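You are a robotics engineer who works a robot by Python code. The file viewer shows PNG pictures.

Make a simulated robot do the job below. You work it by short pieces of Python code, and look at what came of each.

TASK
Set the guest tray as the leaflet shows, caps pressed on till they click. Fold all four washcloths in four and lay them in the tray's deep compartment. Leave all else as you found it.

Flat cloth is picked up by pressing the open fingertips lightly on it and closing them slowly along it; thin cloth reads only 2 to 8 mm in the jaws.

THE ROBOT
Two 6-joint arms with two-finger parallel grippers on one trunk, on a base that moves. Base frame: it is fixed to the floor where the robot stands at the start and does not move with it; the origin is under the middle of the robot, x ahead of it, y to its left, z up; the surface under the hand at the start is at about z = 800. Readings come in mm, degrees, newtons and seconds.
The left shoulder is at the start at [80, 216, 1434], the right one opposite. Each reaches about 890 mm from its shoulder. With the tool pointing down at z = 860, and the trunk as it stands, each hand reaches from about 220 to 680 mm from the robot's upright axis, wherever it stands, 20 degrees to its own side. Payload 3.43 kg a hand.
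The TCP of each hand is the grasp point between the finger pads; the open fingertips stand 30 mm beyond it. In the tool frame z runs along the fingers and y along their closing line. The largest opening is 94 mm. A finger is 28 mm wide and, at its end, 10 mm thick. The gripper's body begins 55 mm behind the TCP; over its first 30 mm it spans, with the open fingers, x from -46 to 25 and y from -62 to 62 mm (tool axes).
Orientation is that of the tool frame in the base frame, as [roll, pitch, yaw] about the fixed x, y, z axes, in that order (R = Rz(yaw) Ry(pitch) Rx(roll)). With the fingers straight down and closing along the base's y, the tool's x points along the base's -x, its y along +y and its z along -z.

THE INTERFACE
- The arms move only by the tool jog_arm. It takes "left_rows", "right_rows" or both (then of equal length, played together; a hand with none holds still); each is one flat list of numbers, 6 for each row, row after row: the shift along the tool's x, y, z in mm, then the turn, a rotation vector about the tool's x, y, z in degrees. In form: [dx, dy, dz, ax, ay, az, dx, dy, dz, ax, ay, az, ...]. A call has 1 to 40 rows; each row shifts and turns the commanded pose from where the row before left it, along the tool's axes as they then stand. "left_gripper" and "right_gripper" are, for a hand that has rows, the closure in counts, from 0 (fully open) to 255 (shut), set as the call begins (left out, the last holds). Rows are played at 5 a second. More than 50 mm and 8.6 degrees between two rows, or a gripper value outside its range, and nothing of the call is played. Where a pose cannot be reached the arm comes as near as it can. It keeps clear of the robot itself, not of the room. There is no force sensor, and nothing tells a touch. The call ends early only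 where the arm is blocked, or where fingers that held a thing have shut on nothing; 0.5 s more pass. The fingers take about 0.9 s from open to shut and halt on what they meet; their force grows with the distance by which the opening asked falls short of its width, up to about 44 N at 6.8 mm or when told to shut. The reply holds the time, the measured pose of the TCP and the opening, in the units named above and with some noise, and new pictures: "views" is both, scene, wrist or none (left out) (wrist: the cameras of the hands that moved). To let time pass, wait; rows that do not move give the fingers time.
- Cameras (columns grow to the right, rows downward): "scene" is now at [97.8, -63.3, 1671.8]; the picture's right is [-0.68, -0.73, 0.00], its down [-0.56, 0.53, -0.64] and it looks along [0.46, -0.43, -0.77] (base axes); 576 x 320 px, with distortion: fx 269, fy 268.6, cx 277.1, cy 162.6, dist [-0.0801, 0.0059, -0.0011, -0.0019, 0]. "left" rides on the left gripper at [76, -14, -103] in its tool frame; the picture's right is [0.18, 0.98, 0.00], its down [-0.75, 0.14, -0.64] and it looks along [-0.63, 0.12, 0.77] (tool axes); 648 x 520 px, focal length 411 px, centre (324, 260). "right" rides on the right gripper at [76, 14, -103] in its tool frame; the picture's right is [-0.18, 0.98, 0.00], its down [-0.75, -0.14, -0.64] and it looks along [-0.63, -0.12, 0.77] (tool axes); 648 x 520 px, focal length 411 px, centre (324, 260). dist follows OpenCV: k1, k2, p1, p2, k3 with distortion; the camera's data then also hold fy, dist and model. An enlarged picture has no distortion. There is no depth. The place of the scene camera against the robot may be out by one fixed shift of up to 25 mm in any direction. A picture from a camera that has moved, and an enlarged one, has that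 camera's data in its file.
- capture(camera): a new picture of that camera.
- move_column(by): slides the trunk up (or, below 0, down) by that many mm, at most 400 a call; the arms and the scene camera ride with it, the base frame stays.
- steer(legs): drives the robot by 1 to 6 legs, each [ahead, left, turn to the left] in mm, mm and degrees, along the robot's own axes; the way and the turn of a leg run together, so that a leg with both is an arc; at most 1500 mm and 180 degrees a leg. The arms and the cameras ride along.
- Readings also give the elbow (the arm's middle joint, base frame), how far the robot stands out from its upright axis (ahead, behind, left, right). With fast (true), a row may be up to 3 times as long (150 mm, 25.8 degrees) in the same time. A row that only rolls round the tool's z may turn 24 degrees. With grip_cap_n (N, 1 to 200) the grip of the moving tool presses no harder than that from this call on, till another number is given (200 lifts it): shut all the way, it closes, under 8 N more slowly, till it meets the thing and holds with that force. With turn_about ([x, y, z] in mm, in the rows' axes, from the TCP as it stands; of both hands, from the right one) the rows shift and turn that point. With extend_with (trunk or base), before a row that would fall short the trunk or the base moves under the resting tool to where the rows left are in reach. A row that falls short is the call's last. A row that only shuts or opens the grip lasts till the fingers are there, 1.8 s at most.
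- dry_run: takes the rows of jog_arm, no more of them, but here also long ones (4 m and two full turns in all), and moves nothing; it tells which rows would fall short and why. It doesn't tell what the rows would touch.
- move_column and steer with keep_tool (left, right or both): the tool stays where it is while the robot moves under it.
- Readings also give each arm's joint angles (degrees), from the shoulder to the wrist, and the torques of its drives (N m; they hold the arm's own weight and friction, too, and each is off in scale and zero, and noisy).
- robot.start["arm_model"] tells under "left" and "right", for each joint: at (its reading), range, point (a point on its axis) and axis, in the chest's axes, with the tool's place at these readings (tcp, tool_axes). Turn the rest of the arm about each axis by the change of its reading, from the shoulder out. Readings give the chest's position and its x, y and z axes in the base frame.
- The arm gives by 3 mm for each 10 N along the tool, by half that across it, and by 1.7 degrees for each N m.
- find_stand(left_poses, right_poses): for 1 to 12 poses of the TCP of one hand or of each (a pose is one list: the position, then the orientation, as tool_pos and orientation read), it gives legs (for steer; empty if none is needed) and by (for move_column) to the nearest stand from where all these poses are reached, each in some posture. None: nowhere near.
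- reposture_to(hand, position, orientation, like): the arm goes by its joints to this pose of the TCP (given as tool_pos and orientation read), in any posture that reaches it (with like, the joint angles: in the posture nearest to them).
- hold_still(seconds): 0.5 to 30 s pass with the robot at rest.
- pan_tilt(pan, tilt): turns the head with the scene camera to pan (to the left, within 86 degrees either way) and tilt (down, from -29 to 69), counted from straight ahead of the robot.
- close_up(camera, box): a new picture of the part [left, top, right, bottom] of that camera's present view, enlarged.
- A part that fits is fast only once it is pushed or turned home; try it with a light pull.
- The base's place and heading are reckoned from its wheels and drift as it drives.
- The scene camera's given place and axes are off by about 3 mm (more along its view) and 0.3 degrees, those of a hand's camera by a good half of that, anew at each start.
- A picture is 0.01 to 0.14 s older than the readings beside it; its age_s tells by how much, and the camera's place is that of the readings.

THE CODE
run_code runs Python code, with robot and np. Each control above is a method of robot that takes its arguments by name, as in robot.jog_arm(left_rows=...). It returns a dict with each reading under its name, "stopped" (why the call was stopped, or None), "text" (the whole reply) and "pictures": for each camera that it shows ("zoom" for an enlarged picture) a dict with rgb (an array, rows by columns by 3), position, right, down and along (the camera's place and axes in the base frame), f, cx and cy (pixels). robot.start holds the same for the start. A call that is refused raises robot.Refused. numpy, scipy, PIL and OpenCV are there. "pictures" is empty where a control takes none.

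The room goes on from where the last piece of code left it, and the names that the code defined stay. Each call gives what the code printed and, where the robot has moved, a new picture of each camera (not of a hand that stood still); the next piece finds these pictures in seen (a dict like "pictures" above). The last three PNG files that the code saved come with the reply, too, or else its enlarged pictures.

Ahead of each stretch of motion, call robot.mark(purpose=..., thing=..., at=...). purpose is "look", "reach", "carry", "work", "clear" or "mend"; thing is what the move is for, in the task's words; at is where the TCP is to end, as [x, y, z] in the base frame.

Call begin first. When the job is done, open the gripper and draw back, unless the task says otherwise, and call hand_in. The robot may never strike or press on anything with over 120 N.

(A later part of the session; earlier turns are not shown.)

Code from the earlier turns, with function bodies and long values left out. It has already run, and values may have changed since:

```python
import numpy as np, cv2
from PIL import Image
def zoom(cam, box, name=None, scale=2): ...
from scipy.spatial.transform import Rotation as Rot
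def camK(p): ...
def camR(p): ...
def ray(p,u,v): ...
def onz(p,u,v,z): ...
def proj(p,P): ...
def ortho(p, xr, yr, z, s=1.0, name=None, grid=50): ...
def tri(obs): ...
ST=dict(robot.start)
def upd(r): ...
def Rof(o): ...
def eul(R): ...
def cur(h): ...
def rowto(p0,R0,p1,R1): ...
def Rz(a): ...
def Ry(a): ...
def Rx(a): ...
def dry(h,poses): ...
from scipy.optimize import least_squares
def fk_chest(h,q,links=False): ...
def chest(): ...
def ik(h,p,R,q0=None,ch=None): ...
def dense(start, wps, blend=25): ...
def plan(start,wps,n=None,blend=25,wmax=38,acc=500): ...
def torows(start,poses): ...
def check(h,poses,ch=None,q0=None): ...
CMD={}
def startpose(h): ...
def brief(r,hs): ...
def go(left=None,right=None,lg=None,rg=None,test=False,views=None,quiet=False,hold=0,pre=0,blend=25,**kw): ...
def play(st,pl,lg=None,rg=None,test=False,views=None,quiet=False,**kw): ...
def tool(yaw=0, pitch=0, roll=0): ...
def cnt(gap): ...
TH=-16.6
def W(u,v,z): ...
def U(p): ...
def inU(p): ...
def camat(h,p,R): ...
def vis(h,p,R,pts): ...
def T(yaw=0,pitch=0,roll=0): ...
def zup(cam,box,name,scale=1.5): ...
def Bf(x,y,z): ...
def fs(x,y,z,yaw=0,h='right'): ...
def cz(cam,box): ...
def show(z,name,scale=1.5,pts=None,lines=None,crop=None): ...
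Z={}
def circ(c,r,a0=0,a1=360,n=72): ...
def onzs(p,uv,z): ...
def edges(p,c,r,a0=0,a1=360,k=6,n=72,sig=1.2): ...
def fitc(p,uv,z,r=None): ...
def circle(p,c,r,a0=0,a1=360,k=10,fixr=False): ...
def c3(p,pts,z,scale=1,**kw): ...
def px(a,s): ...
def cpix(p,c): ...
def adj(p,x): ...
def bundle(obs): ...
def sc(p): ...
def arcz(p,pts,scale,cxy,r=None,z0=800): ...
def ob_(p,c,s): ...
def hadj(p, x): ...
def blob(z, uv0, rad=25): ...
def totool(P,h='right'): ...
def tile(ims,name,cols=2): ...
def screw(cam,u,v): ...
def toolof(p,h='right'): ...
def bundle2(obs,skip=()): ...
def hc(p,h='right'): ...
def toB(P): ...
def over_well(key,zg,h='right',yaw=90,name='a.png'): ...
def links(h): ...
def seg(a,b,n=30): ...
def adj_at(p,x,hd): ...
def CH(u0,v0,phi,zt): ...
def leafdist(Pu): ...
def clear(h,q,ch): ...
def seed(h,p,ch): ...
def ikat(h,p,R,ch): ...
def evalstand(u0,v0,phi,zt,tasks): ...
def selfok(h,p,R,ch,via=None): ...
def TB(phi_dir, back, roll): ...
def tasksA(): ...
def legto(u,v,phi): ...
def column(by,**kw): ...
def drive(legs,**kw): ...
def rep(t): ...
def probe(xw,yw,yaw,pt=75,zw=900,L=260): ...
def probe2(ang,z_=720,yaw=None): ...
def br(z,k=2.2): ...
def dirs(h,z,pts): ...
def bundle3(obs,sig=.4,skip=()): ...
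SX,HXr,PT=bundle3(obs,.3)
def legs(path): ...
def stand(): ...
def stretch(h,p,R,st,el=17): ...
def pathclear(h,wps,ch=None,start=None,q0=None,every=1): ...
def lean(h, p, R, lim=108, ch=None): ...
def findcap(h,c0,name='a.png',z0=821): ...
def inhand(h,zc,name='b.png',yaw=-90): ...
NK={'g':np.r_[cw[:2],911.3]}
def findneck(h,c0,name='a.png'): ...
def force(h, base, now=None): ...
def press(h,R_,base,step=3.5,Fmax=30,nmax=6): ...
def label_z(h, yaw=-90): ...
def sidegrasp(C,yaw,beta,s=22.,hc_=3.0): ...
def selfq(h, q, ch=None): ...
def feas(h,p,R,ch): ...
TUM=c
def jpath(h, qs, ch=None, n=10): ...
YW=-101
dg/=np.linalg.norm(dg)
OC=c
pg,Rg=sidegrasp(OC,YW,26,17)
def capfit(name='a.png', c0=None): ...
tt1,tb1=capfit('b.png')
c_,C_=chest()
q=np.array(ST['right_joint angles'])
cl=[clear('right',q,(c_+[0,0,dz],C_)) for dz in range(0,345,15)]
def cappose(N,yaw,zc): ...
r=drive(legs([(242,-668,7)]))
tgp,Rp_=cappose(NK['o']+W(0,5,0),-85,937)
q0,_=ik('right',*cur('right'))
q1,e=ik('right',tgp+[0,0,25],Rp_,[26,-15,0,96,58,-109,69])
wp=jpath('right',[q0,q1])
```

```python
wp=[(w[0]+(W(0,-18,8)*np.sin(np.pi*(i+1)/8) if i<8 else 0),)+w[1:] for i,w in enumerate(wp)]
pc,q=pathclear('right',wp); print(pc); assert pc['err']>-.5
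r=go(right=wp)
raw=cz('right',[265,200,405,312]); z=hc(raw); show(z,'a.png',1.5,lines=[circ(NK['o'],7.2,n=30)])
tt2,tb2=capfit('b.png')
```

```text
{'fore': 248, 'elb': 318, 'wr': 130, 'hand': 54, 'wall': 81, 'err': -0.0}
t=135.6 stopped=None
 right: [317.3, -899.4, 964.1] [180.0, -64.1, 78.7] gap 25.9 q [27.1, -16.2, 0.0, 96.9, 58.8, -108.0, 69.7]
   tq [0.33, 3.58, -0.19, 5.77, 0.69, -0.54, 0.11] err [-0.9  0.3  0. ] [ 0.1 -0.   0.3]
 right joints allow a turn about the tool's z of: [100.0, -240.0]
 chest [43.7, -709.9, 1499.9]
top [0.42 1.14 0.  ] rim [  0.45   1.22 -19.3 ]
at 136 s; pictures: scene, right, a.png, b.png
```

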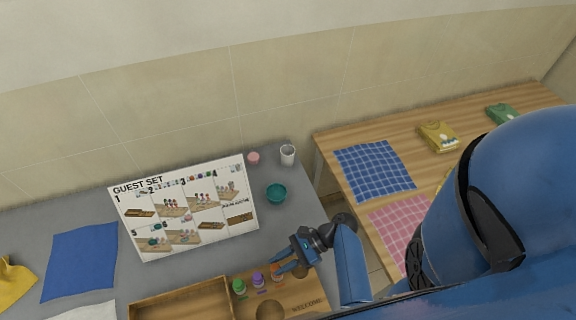

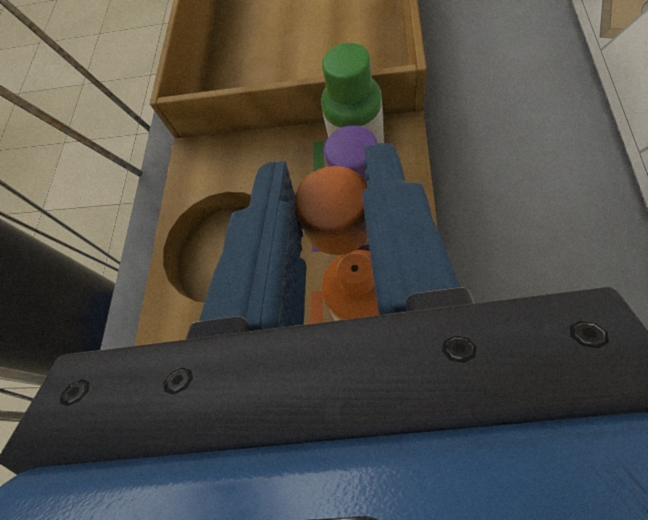

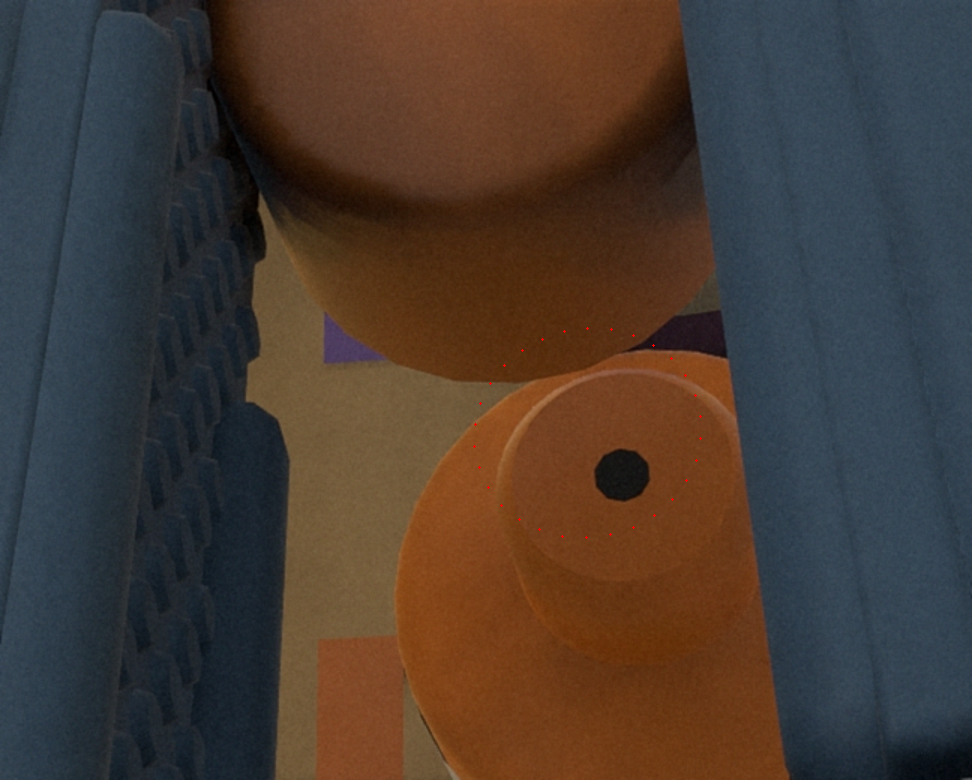

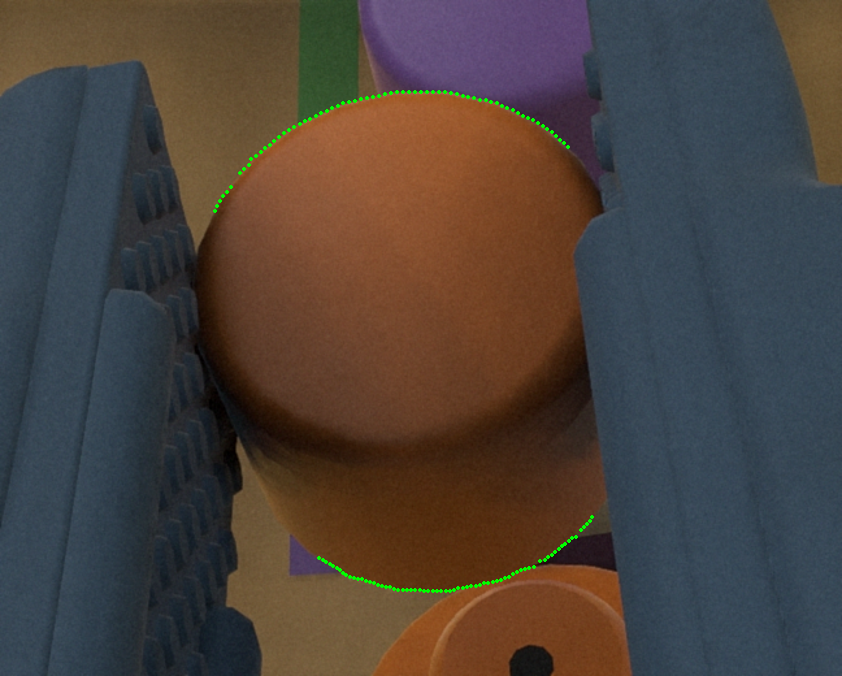

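```python
hb=blob(z,(414,316),35); H=onz(z,*hb,911.3); pt,Rt=toolof(raw)
c,r_,uv=circle(z,H,7.2,TH+170,TH+370,k=5); print('neck',U(H).round(2),'top r',r_,'cap rim',U(pt+Rt@tb2).round(2))
d=np.r_[(H-(pt+Rt@tb2))[:2],0]; print(U(d))
NK['o']=H; p0=CMD['right'][0]+d; base=ST['right_joint torques']
robot.mark(purpose='work', thing='orange cap', at=[float(p0[0]),float(p0[1]),922.])
r=go(right=[(np.r_[p0[:2],948],Rp_,60,3),(np.r_[p0[:2],919],Rp_,28)])
print('F',force('right',base))
tt3,tb3=capfit('b.png')
za1=cz('right',[265,170,405,320]); show(za1,'a.png',1.3)
```

```text
neck [ 562.62 -761.08  911.3 ] top r 7.408433676929841 cap rim [ 559.04 -752.58  936.36]
[ 3.57486066 -8.50624939  0.        ]
t=137.6 stopped=None
 right: [318.2, -908.2, 922.7] [179.6, -64.6, 79.1] gap 25.9 q [28.8, -12.6, 0.0, 85.6, 56.7, -105.5, 62.0]
   tq [0.9, 3.88, -0.29, 3.3, -0.85, 0.84, 0.06] err [-1.   0.7  3.7] [ 0.6 -0.3  0.3]
 right joints allow a turn about the tool's z of: [110.0, -230.0]
 chest [42.3, -708.7, 1500.1]
F [-2.5 -0.2 11.6]
top [0.32 1.14 0.  ] rim [  0.39   1.22 -19.3 ]
at 138 s; pictures: scene, right, b.png, a.png
```

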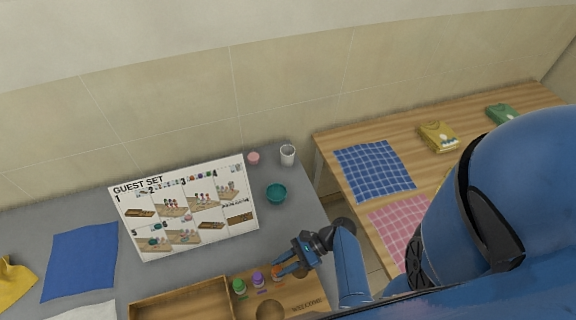

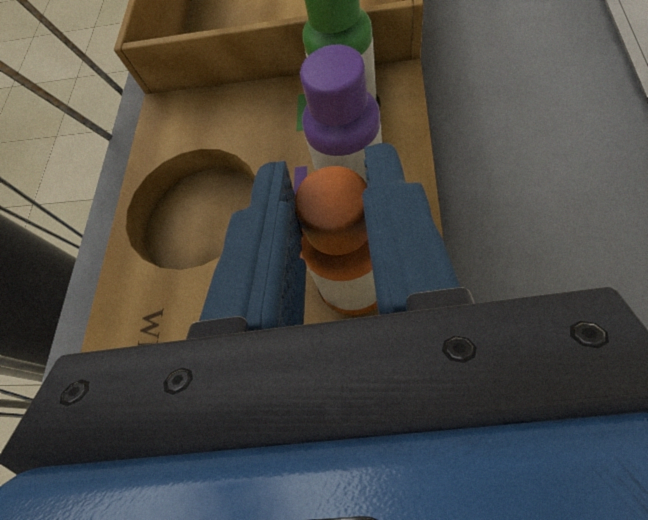

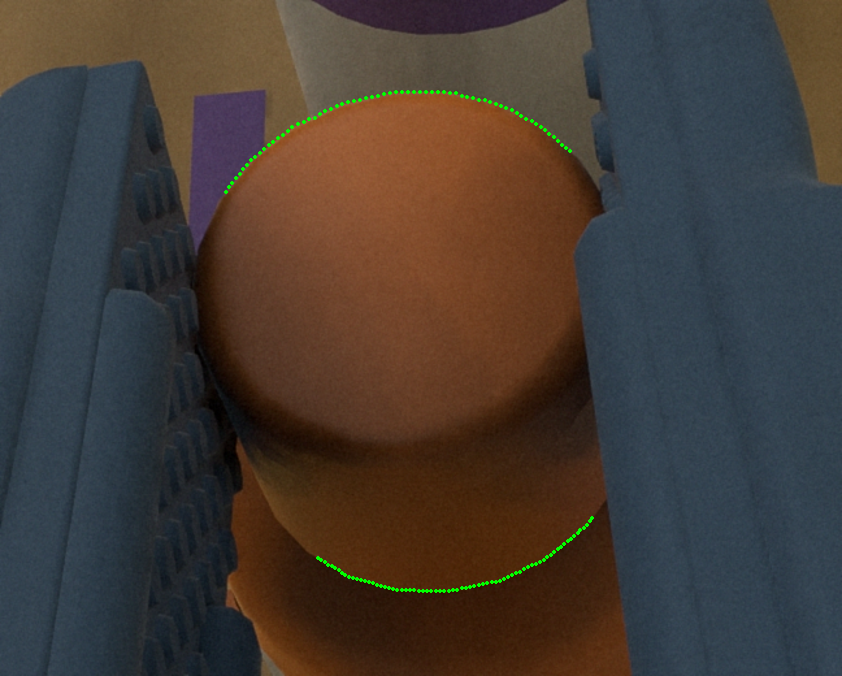

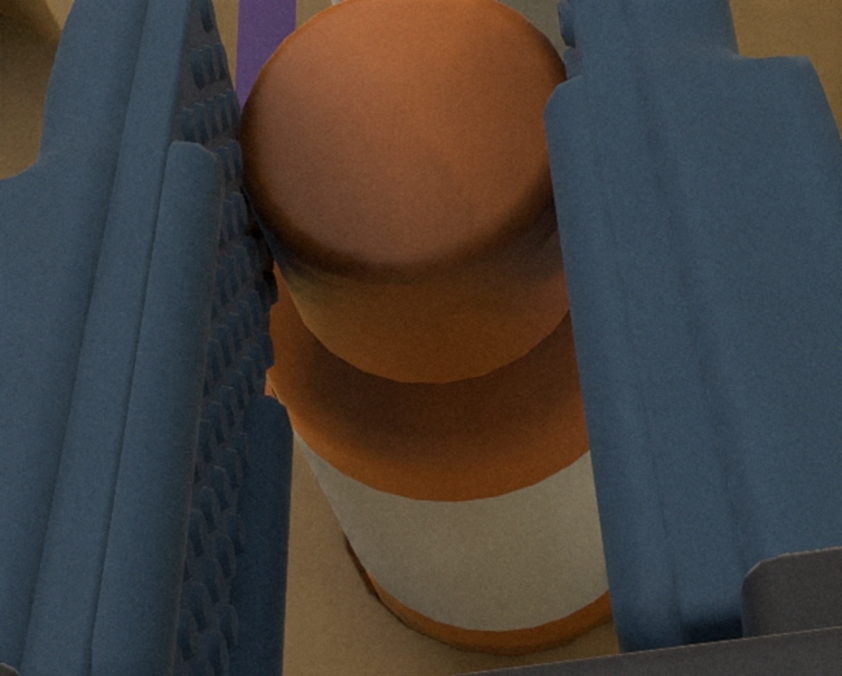

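```python
r=go(right=[(np.r_[p0[:2],912.5],Rp_,28)])
print('F',force('right',base))
tt3,tb3=capfit('b.png')
za1=cz('right',[265,170,405,320])
r=go(right=[(np.r_[p0[:2],929],Rp_,40)]); print('F',force('right',base))
za2=cz('right',[265,170,405,320])
tile([br(za1,1.4),br(za2,1.4)],'a.png')
```

```text
t=138.2 stopped=None
 right: [318.4, -908.2, 921.3] [179.0, -65.6, 79.8] gap 25.9 q [29.0, -12.0, 0.0, 84.0, 57.3, -105.7, 61.1]
   tq [1.18, -0.2, -0.21, 0.15, -3.46, 3.46, 0.09] err [-0.8  0.7  8.8] [ 1.5 -0.7  0.5]
 right joints allow a turn about the tool's z of: [110.0, -230.0]
 chest [40.8, -707.6, 1500.3]
F [-6.3 -4.  32.2]
top [0.41 1.7  0.  ] rim [  0.36   1.52 -19.3 ]
t=139.2 stopped=None
 right: [318.3, -907.8, 928.8] [179.8, -64.3, 78.8] gap 25.9 q [28.6, -13.3, 0.0, 87.7, 56.8, -105.9, 63.4]
   tq [0.99, 6.23, -0.38, 5.48, 0.62, -0.67, 0.11] err [-0.9  1.1 -0.2] [ 0.3 -0.1  0.2]
 right joints allow a turn about the tool's z of: [100.0, -230.0]
 chest [43.2, -709.1, 1499.8]
F [-0.1  3.3 -0.9]
at 139 s; pictures: scene, right, b.png, a.png
```

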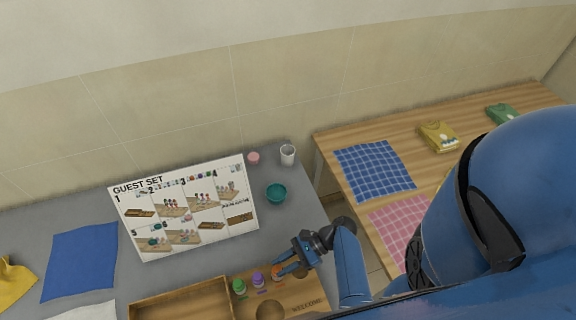

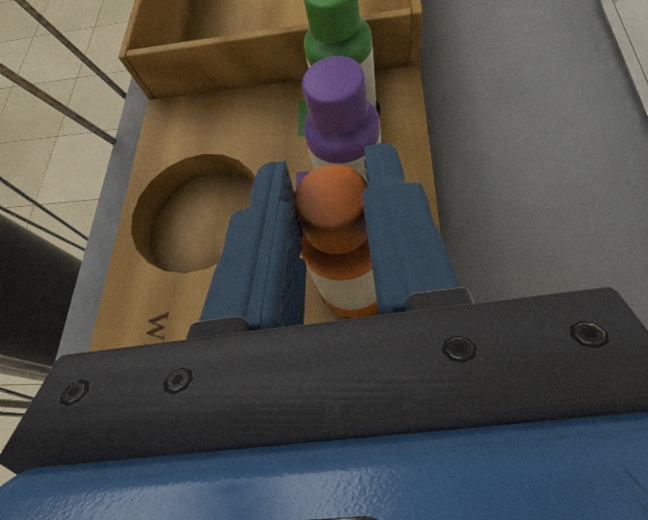

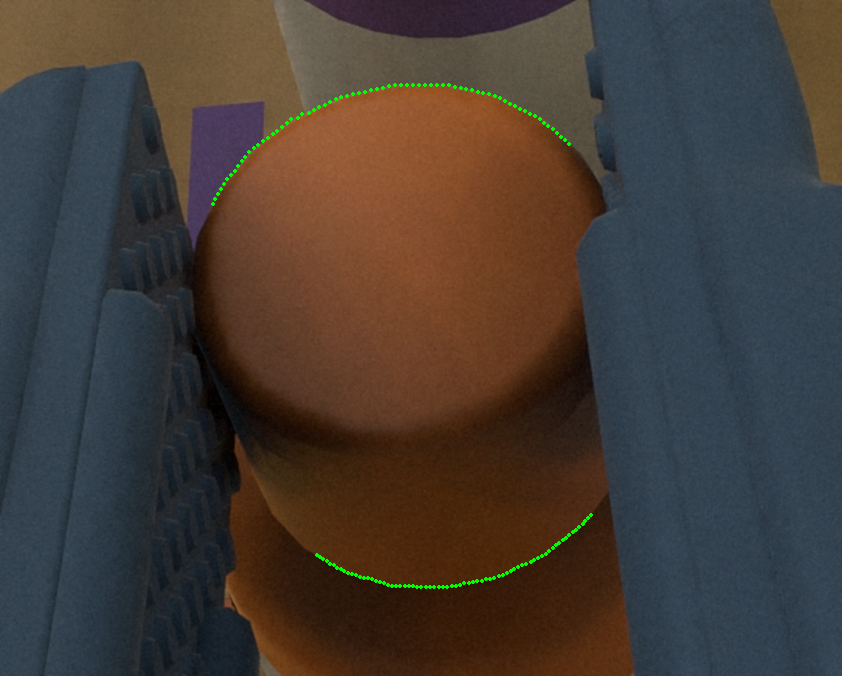

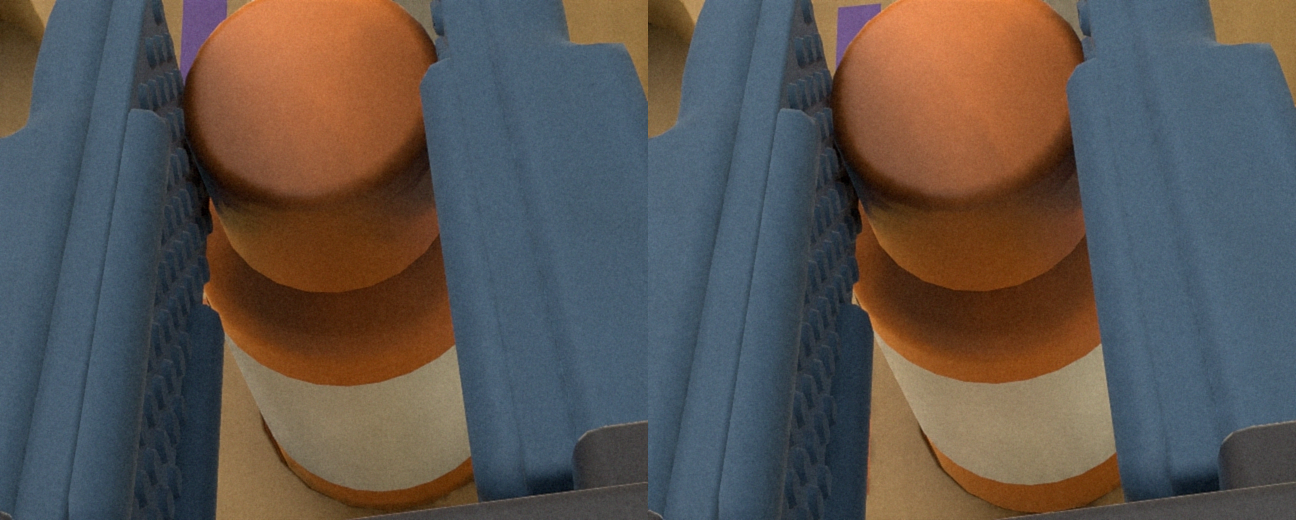

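```python
r=go(right=[(np.r_[p0[:2],922],Rp_,40)],quiet=True); print(r['right_tool_pos'],force('right',base))
robot.mark(purpose='clear', thing='orange cap', at=[float(x) for x in np.r_[p0[:2],975]])
r=go(right=[],rg=cnt(50),quiet=True)
st=stand(); DR=NK['o']-W(559.3,-758.3,0); DR[2]=0; print(st,'drift',U(DR))
TW=PT['twell']+DR; TUMp=np.r_[TUM[:2],876]+W(2,-3,0)
for pit in (25,30,35):
    zt,q,cl=stretch('right',TUMp,T(-7,pit),st,28); print(pit,zt,q,cl)
    print('   place',[(yaw,all(feas('right',np.r_[TW[:2],z_],T(yaw,pit),CH(*st,zt)) for z_ in (888,925))) for yaw in (-90,-75,-60,-45,-30)])
```

```text
[318.5, -907.9, 922.0] [-0.5  3.1 -0.8]
(np.float64(245.12933522818412), np.float64(-667.9060031251317), 6.900000000000002) drift [ 3.31774754 -2.78159532  0.        ]
25 1407.5 [ 14.  46.   0.  28.   0. -49.  -0.] {'fore': 147, 'elb': 267, 'wr': 149, 'hand': 151, 'wall': 97}
   place [(-90, False), (-75, True), (-60, True), (-45, True), (-30, True)]
30 1424.6 [ 14.  44.   0.  28.   0. -42.  -0.] {'fore': 147, 'elb': 276, 'wr': 146, 'hand': 151, 'wall': 95}
   place [(-90, False), (-75, True), (-60, True), (-45, True), (-30, True)]
35 1437.1 [ 14.  41.   0.  28.   0. -34.  -0.] {'fore': 146, 'elb': 284, 'wr': 143, 'hand': 149, 'wall': 94}
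   place [(-90, False), (-75, True), (-60, True), (-45, True), (-30, True)]
at 141 s; pictures: scene, right
```

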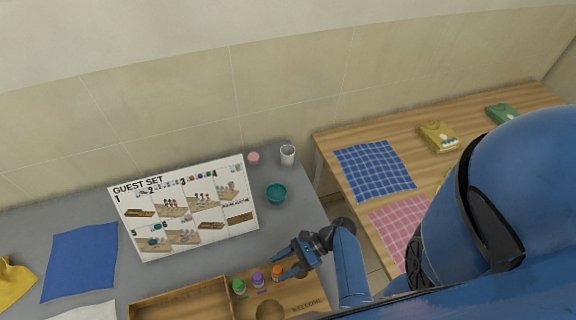

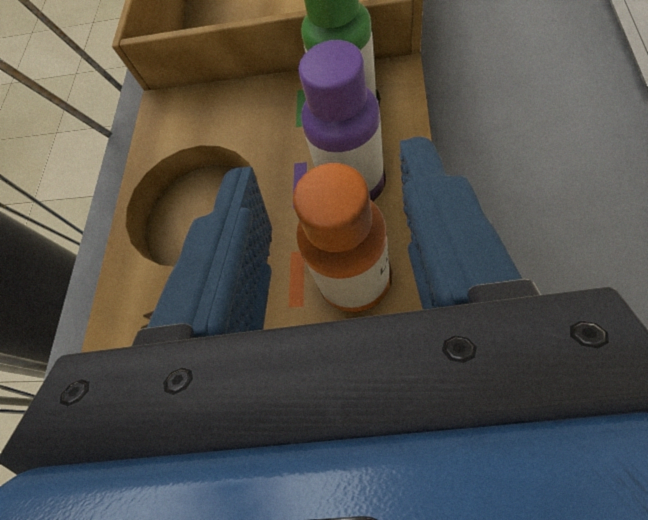

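```python
RT=T(-7,28); ZT=1412; czz=ST['chest position'][2]
pre=TUMp+[0,0,czz-ZT]
pA=CMD['right'][0]+W(10,-30,45); qA,e=ik('right',pA,Rp_)
q1,e1=ik('right',pre,RT,[14,44,0,30,0,-45,0]); print(e,e1,q1.round())
wp=[(pA,Rp_,140,20)]+jpath('right',[qA,q1])
print([U(w[0]).round().tolist() for w in wp])
pc,q=pathclear('right',wp); print(pc)
t=robot.dry_run(right_rows=[float(x) for r_ in torows(startpose('right'),plan(startpose('right'),wp)) for x in r_])['text']; print(t[:300])
```

```text
2.4126147599996904e-13 4.727559564550824e-12 [ 14.  43.   0.  32.   0. -47.  -0.]
[[576.0, -810.0, 967.0], [619.0, -828.0, 939.0], [662.0, -847.0, 915.0], [706.0, -867.0, 897.0], [750.0, -887.0, 886.0], [795.0, -906.0, 881.0], [839.0, -924.0, 883.0], [884.0, -938.0, 893.0], [929.0, -949.0, 910.0], [972.0, -954.0, 934.0], [1015.0, -954.0, 964.0]]
{'fore': 166, 'elb': 311, 'wr': 155, 'hand': 87, 'wall': 96, 'err': -0.0}
every row is in reach
at 141 s; pictures: scene
```

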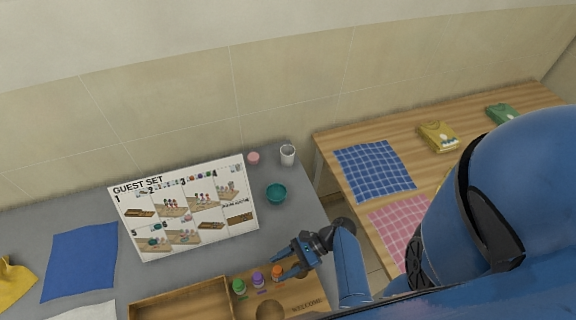

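```python
wp=[(pA,Rp_,140,20),(pre,RT,230)]
pc,q=pathclear('right',wp); print(pc,q)
t=robot.dry_run(right_rows=[float(x) for r_ in torows(startpose('right'),plan(startpose('right'),wp)) for x in r_])['text']; print(t[:300])
assert 'every' in t
robot.mark(purpose='reach', thing='tumbler', at=[float(x) for x in TUMp])
r=go(right=wp,rg=0)
c_=hc(robot.capture(camera='right')['pictures']['right']); u,v=proj(c_,np.r_[TUMp[:2],870]); print(u,v)
z=hc(cz('right',[max(u-130,0),max(v-100,0),u+130,max(v-100,0)+208])); show(z,'a.png',1.5,lines=[circ(np.r_[TUMp[:2],886],32,n=40)])
```

```text
{'fore': 166, 'elb': 311, 'wr': 133, 'hand': 78, 'wall': 96, 'err': -0.0} [ 14.  43.   0.  32.   0. -47.  -0.]
every row is in reach
t=145.9 stopped=None
 right: [698.7, -1203.8, 963.9] [-179.9, 27.8, 156.5] gap 94.1 q [14.1, 43.0, 0.0, 32.7, 0.0, -47.9, -0.1]
   tq [0.23, 30.05, -0.19, 6.55, -0.02, 0.71, 0.15] err [-0.9  0.7 -0. ] [-0.   0.2  0.1]
 right joints allow a turn about the tool's z of: [170.0, -170.0]
 chest [43.6, -709.8, 1499.9]
310.1661684629863 25.74830890207025
at 146 s; pictures: scene, right, a.png
```

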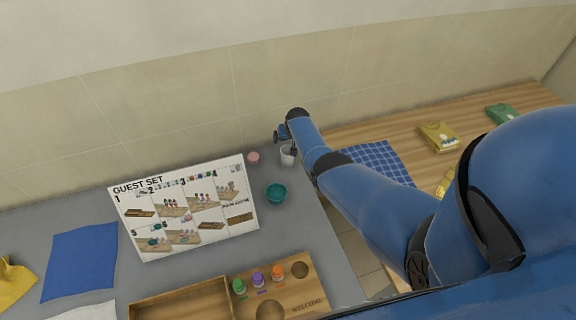

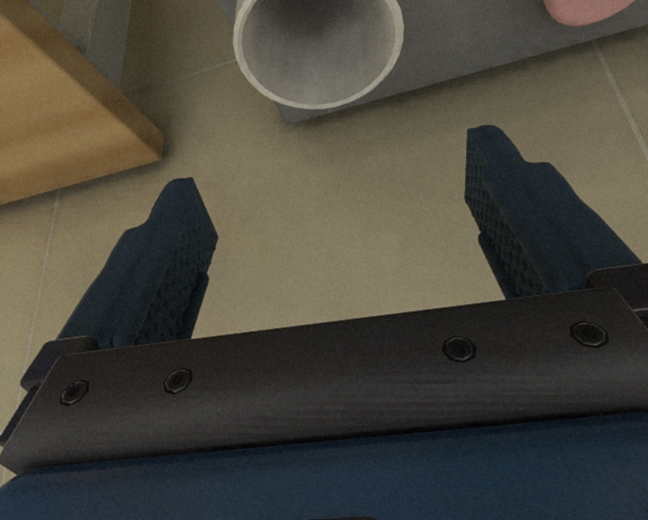

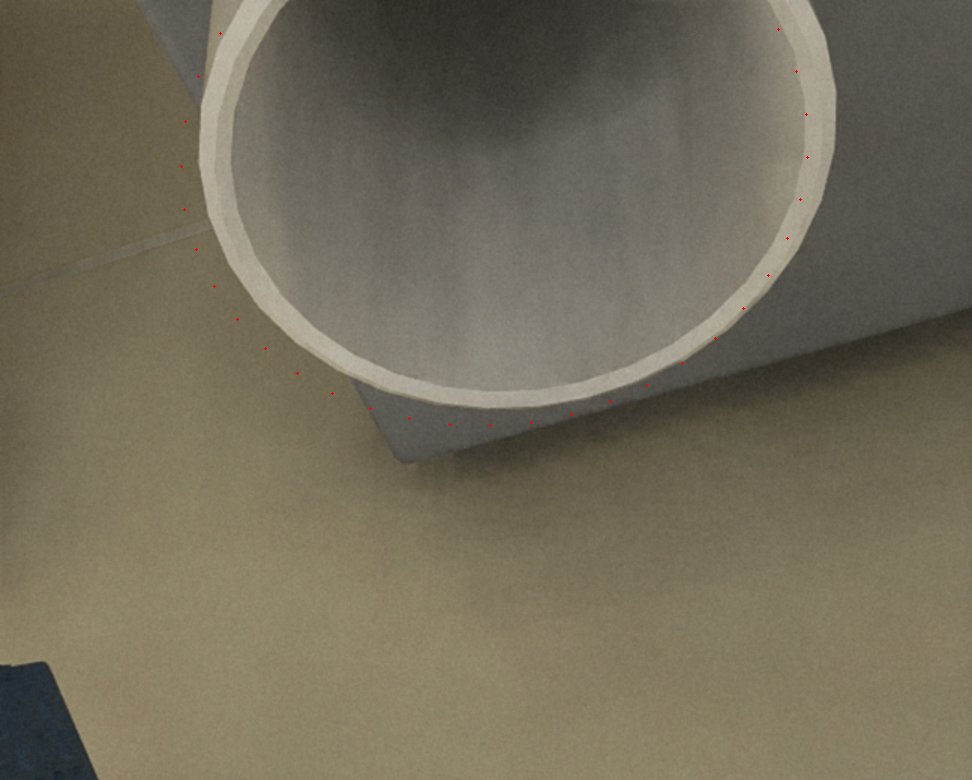

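```python
c,r_,e=fitc(z,px([(199,150),(222,260),(300,355),(400,398),(500,408),(620,392),(740,320),(810,220),(836,110),(212,60)],1.5),886); print(U(c),r_,e.round(1)); TUM=c
zs=hc(cz('right',[520,0,648,100])); Z['r16_soap']=zs
r=column(ZT-ST['chest position'][2]); print(brief(r,['right']))
z=hc(cz('right',[170,60,480,310])); Z['r17']=z
c,r_,uv=circle(z,TUM,32.3,k=4); print(U(c),r_)
show(z,'a.png',1.5,pts=uv,lines=[circ(np.r_[c[:2],801.5],27.8,n=40)]); show(zs,'b.png',1)
TUM=c
```

```text
[1012.97712316 -951.69958111  886.        ] 32.1882292157526 [0.2 0.2 0.7 0.1 0.7 0.1 0.  0.3 0.1 0. ]
column None chest z 1412.0 [-744.0, 96.0]
t=147.4 stopped=None
 right: [699.2, -1203.8, 876.4] [-179.9, 27.8, 156.5] gap 94.1 q [14.1, 43.1, 0.0, 32.5, 0.0, -47.8, -0.1]
   tq [0.2, 30.11, -0.14, 6.37, 0.0, 0.8, 0.12] err [-0.4  0.7  0.4] [-0.   0.2  0.1]
 chest [43.6, -709.8, 1412.0]
[1013.9664447  -951.76161074  886.        ] 32.801026599432255
at 147 s; pictures: scene, right, left, a.png, b.png
```

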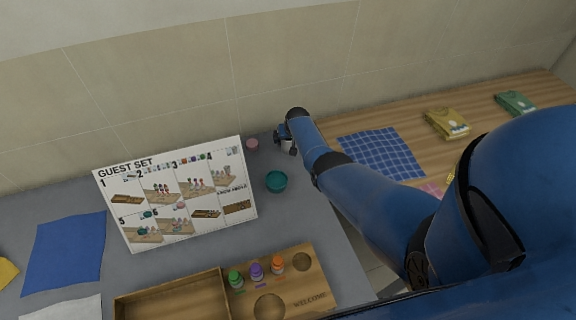

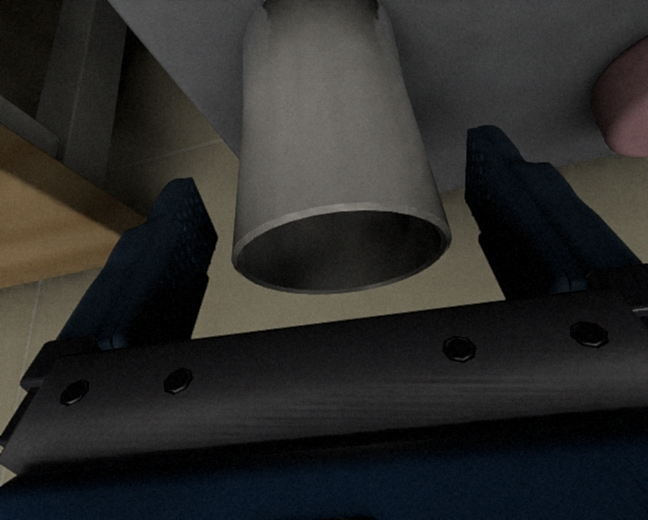

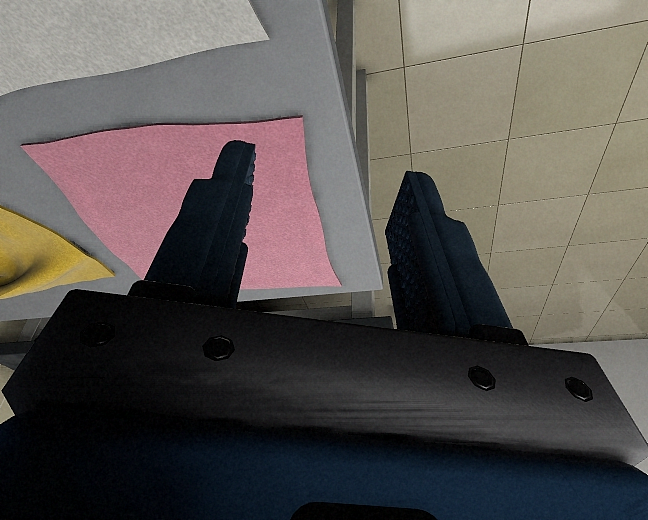

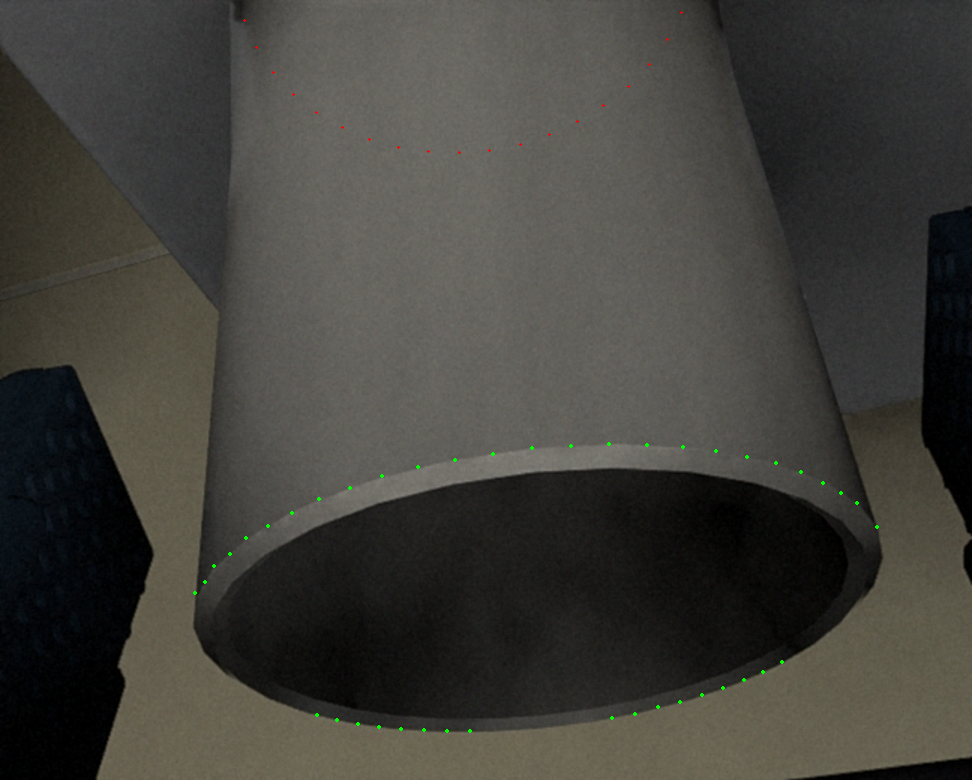

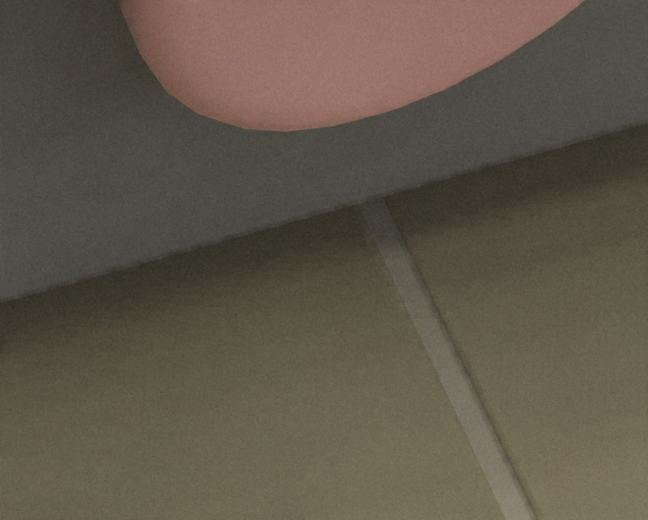

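```python
CMD['right']=(CMD['right'][0]+[-.6,.7,.2],CMD['right'][1])
pT=np.r_[TUM[:2],876]-W(.7,0,0)
r=go(right=[(pT,RT,40)],rg=255,grip_cap_n=22,hold=5)
raw=cz('right',[170,60,480,310]); z=hc(raw); p,R=toolof(raw)
c,r_,uv=circle(z,np.r_[TUM[:2],886],32.5,k=4); print(U(c),r_,U(p))
tTop=R.T@(c-p); tFoot=R.T@(np.r_[c[:2],801.5]-p); print(tTop,tFoot)
Z['r18']=raw; Z['r18b']=cz('right',[200,0,440,193])
show(z,'a.png',1.2,pts=uv); show(hc(Z['r18b']),'b.png',1.2,lines=[circ(np.r_[c[:2],801.5],27.8,n=60),circ(np.r_[c[:2],826],27.8,n=60)])
st=stand()
for yaw in (-60,):
    wp=[(pT+W(-25,0,45),RT,140,30),(W(700,-870,935),T(-35,28),220,80),(np.r_[TW[:2],925]+W(38,-12,0),T(yaw,28),150)]
    print(pathclear('right',wp)); go(right=wp,test=True)
```

```text
t=149.2 stopped=None
 right: [699.7, -1201.6, 875.8] [-179.9, 28.1, 156.5] gap 64.3 q [13.8, 42.6, 0.0, 33.3, -0.2, -47.7, 0.3]
   tq [-0.15, 28.9, -0.29, 6.79, -0.09, 0.54, 0.15] err [ 0.6 -0.  -0.2] [-0.1 -0.1  0.1]
 right joints allow a turn about the tool's z of: [170.0, -170.0]
 chest [43.7, -709.9, 1411.9]
[1014.62683897 -951.724164    886.        ] 33.05320206056747 [1013.93548127 -951.67614489  876.10808205]
[-5.27074215  0.01958484 -8.39958524] [34.5388815   0.16321627 66.1370925 ]
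({'fore': 139, 'elb': 275, 'wr': 109, 'hand': 85, 'wall': 103, 'err': -0.0}, array([ -21.,  -20.,    0.,  125.,  -29., -102.,   81.]))
right: err 0.0 qmin [ -21.  -20.    0.   42.  -29. -102.   -0.] qmax [ 14.  39.   0. 125.   0. -53.  81.] elbow min z [ 102. -939. 1048.]
14 rows; every row is in reach
at 149 s; pictures: scene, right, a.png, b.png
```

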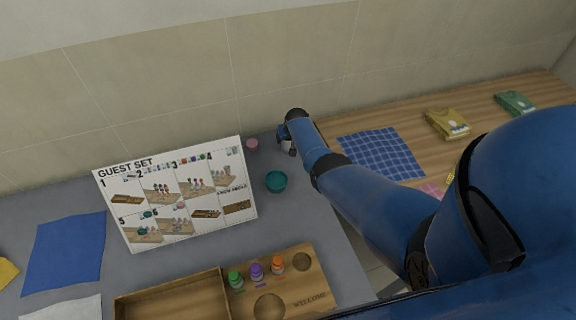

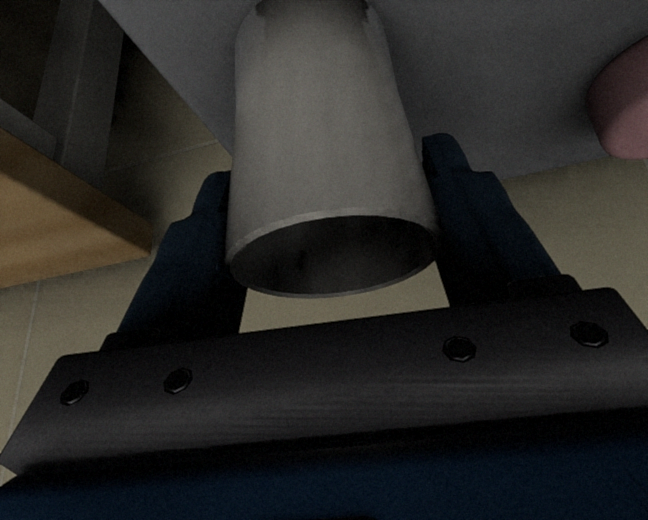

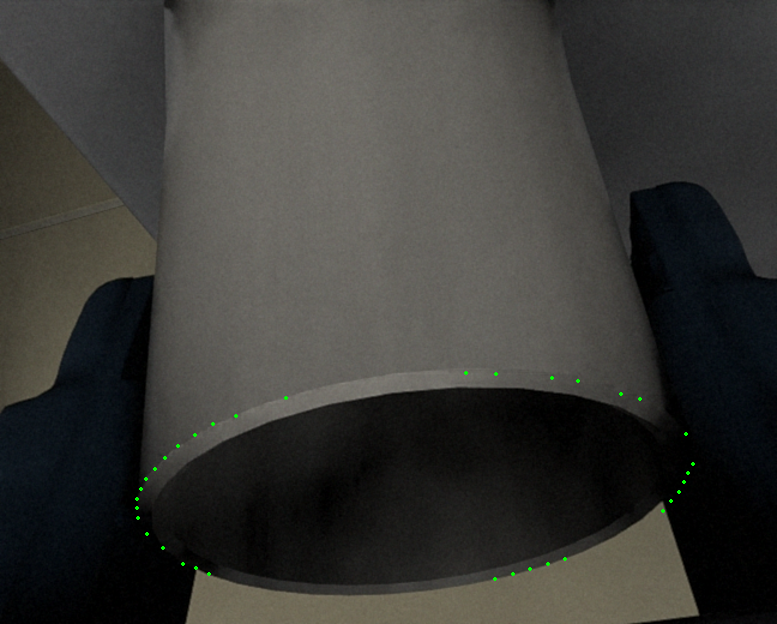

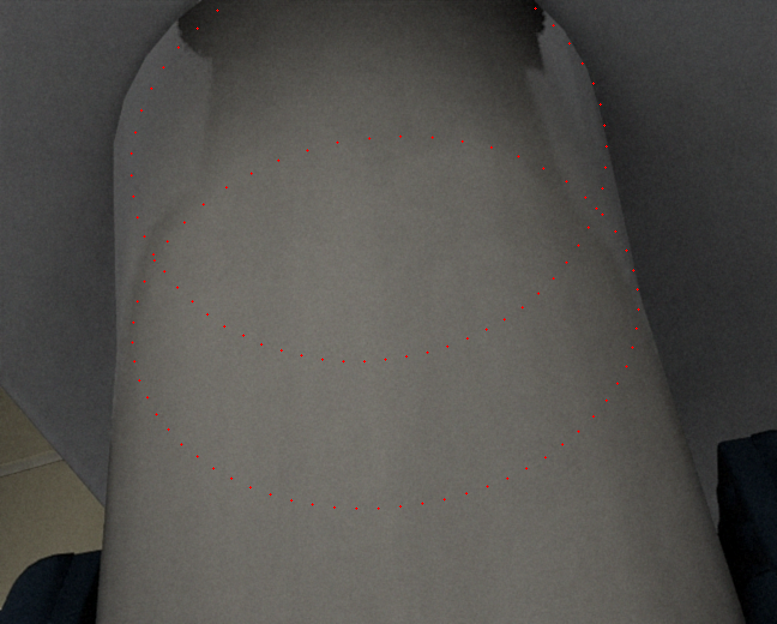

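```python
def tumfit(raw_top,raw_foot,ptsT,ptsF,sT=1.2,sF=1.2,free=True):
    p,R=toolof(raw_top); zt_,zf_=hc(raw_top),hc(raw_foot); p2,R2=toolof(raw_foot)
    def raysT(z,pts,s,p,R):
        return R.T@(z['position']-p),np.array([R.T@ray(z,*a) for a in px(pts,s)])
    oT,dT=raysT(zt_,ptsT,sT,p,R); oF,dF=raysT(zf_,ptsF,sF,p2,R2)
    ax0=RT.T@[0,0,-1.]
    def f(x):
        ax=Rot.from_rotvec([x[3],x[4],0],degrees=True).as_matrix()@ax0; ct=x[:3]; cf=ct+84.5*ax; e=[]
        for o,d,c_,r_ in ((oT,dT,ct,x[5]),(oF,dF,cf,x[6])):
            t=((c_-o)@ax)/(d@ax); X=o+t[:,None]*d; e+=list((np.linalg.norm(X-c_,axis=1)-r_)*2)
        return np.r_[e,(x[5]-32.5)/.3,(x[6]-27.9)/.3,x[3]/3,x[4]/3]
    s=least_squares(f,[*tTop,0,0,32.5,27.9]); ax=Rot.from_rotvec([s.x[3],s.x[4],0],degrees=True).as_matrix()@ax0
    print('fit',s.x.round(2),'foot',(s.x[:3]+84.5*ax).round(2),s.fun.round(1)); return s.x[:3],s.x[:3]+84.5*ax
def en(z,g=.55): return (255*(z['rgb']/255.)**g).astype(np.uint8)
Image.fromarray(en(Z['r18'])).resize((972,780),Image.BICUBIC).save('a.png'); Image.fromarray(en(Z['r18b'])).resize((972,780),Image.BICUBIC).save('b.png')
```

```text
at 149 s; pictures: a.png, b.png
```

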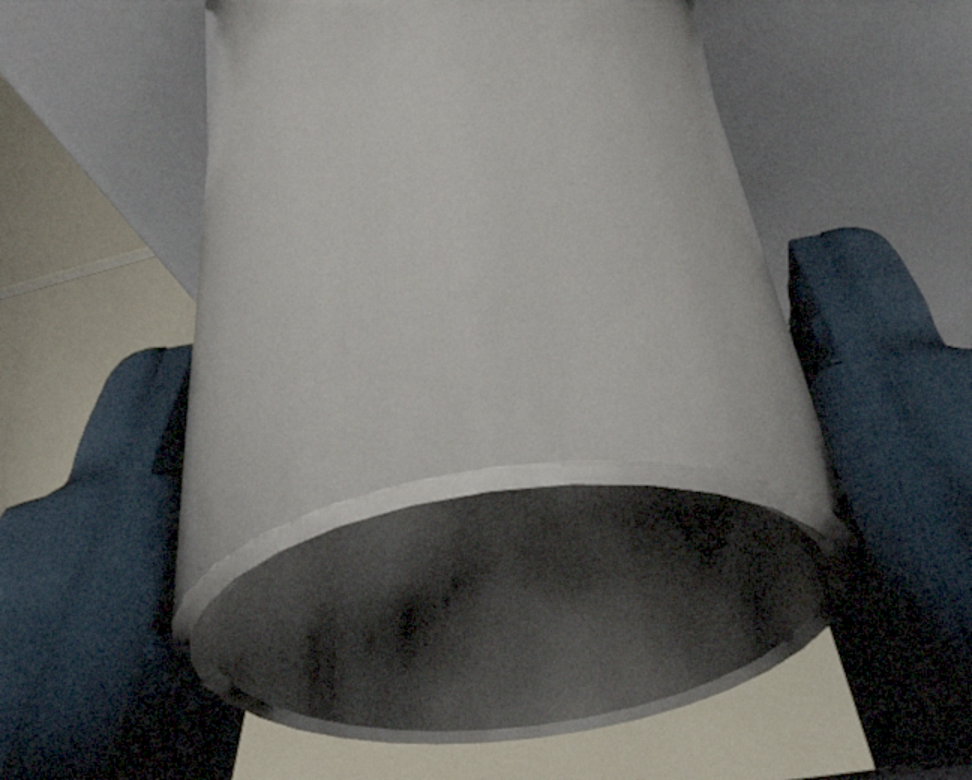

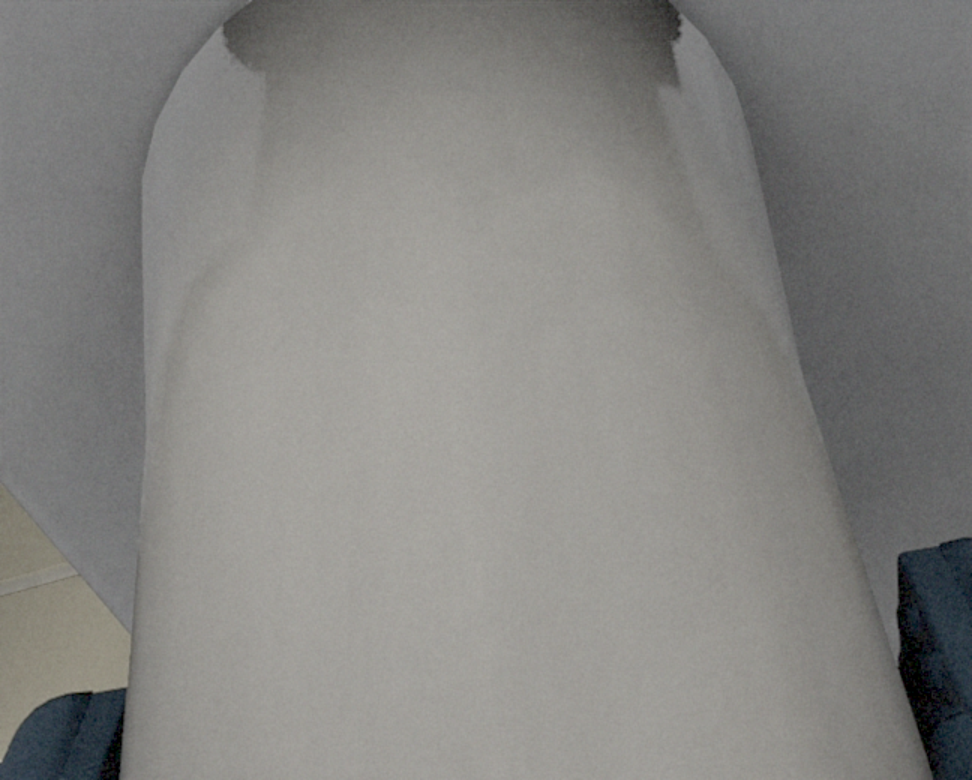

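```python
ptsT=[(172,622),(215,562),(290,521),(390,486),(500,466),(600,461),(700,470),(780,497),(245,711),(330,735),(440,743),(560,733),(680,706),(780,662),(828,627)]
ptsF=[(250,1),(223,27),(182,72),(154,124),(142,182),(680,10),(713,47),(736,92)]
tTop,tFoot=tumfit(Z['r18'],Z['r18b'],ptsT,ptsF,1.5,1.5)
p,R=toolof(Z['r18']); print(U(p+R@tTop),U(p+R@tFoot))
```

```text
fit [ -3.5   -0.17 -10.23   0.48  -0.38  32.15  28.17] foot [35.67 -0.8  64.64] [-0.5 -0.1 -0.4  0.2  0.4  0.4  0.1 -1.2 -0.9  0.   0.6  0.2  0.1 -0.6
 -0.2 -0.1 -0.4  0.2  0.5  0.4  0.3  0.4  0.2 -1.2  0.9  0.2 -0.1]
[1012.19746796 -951.61716362  886.78272108] [1012.8177148  -952.47358558  802.28761014]
at 149 s; pictures: none, as the robot has not moved
```

```python
RW=T(-60,28)
robot.mark(purpose='carry', thing='tumbler', at=[float(TW[0]),float(TW[1]),888.])
wp=[(pT+W(-22,0,50),RT,130,30),(W(720,-880,935),T(-35,28),220,80),(np.r_[TW[:2],925]+W(34,0,0),RW,150)]
pc,q=pathclear('right',wp); assert pc['err']>-.5
r=go(right=wp)
Z['r19']=cz('right',[170,60,480,310]); Z['r19b']=cz('right',[200,0,440,193]); Z['r19c']=cz('right',[0,0,324,260])
Image.fromarray(en(Z['r19'])).resize((972,780),Image.BICUBIC).save('a.png'); Image.fromarray(en(Z['r19b'])).resize((972,780),Image.BICUBIC).save('b.png')
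z=hc(Z['r19c']); z['rgb']=en(z); show(z,'c.png',1.5,lines=[circ(TW,29.4,n=60)])
```

```text
t=152.8 stopped=None
 right: [328.4, -973.8, 924.0] [180.0, 28.0, 103.4] gap 64.0 q [-23.7, -20.1, 0.0, 125.1, -28.8, -103.6, 83.6]
   tq [0.43, 4.56, -0.07, 6.61, -0.48, 0.13, 0.07] err [-0.1 -1.5 -1. ] [ 0. -0. -0.]
 right joints allow a turn about the tool's z of: [80.0, -250.0]
 chest [43.8, -709.8, 1411.9]
at 153 s; pictures: scene, right, a.png, b.png, c.png
```

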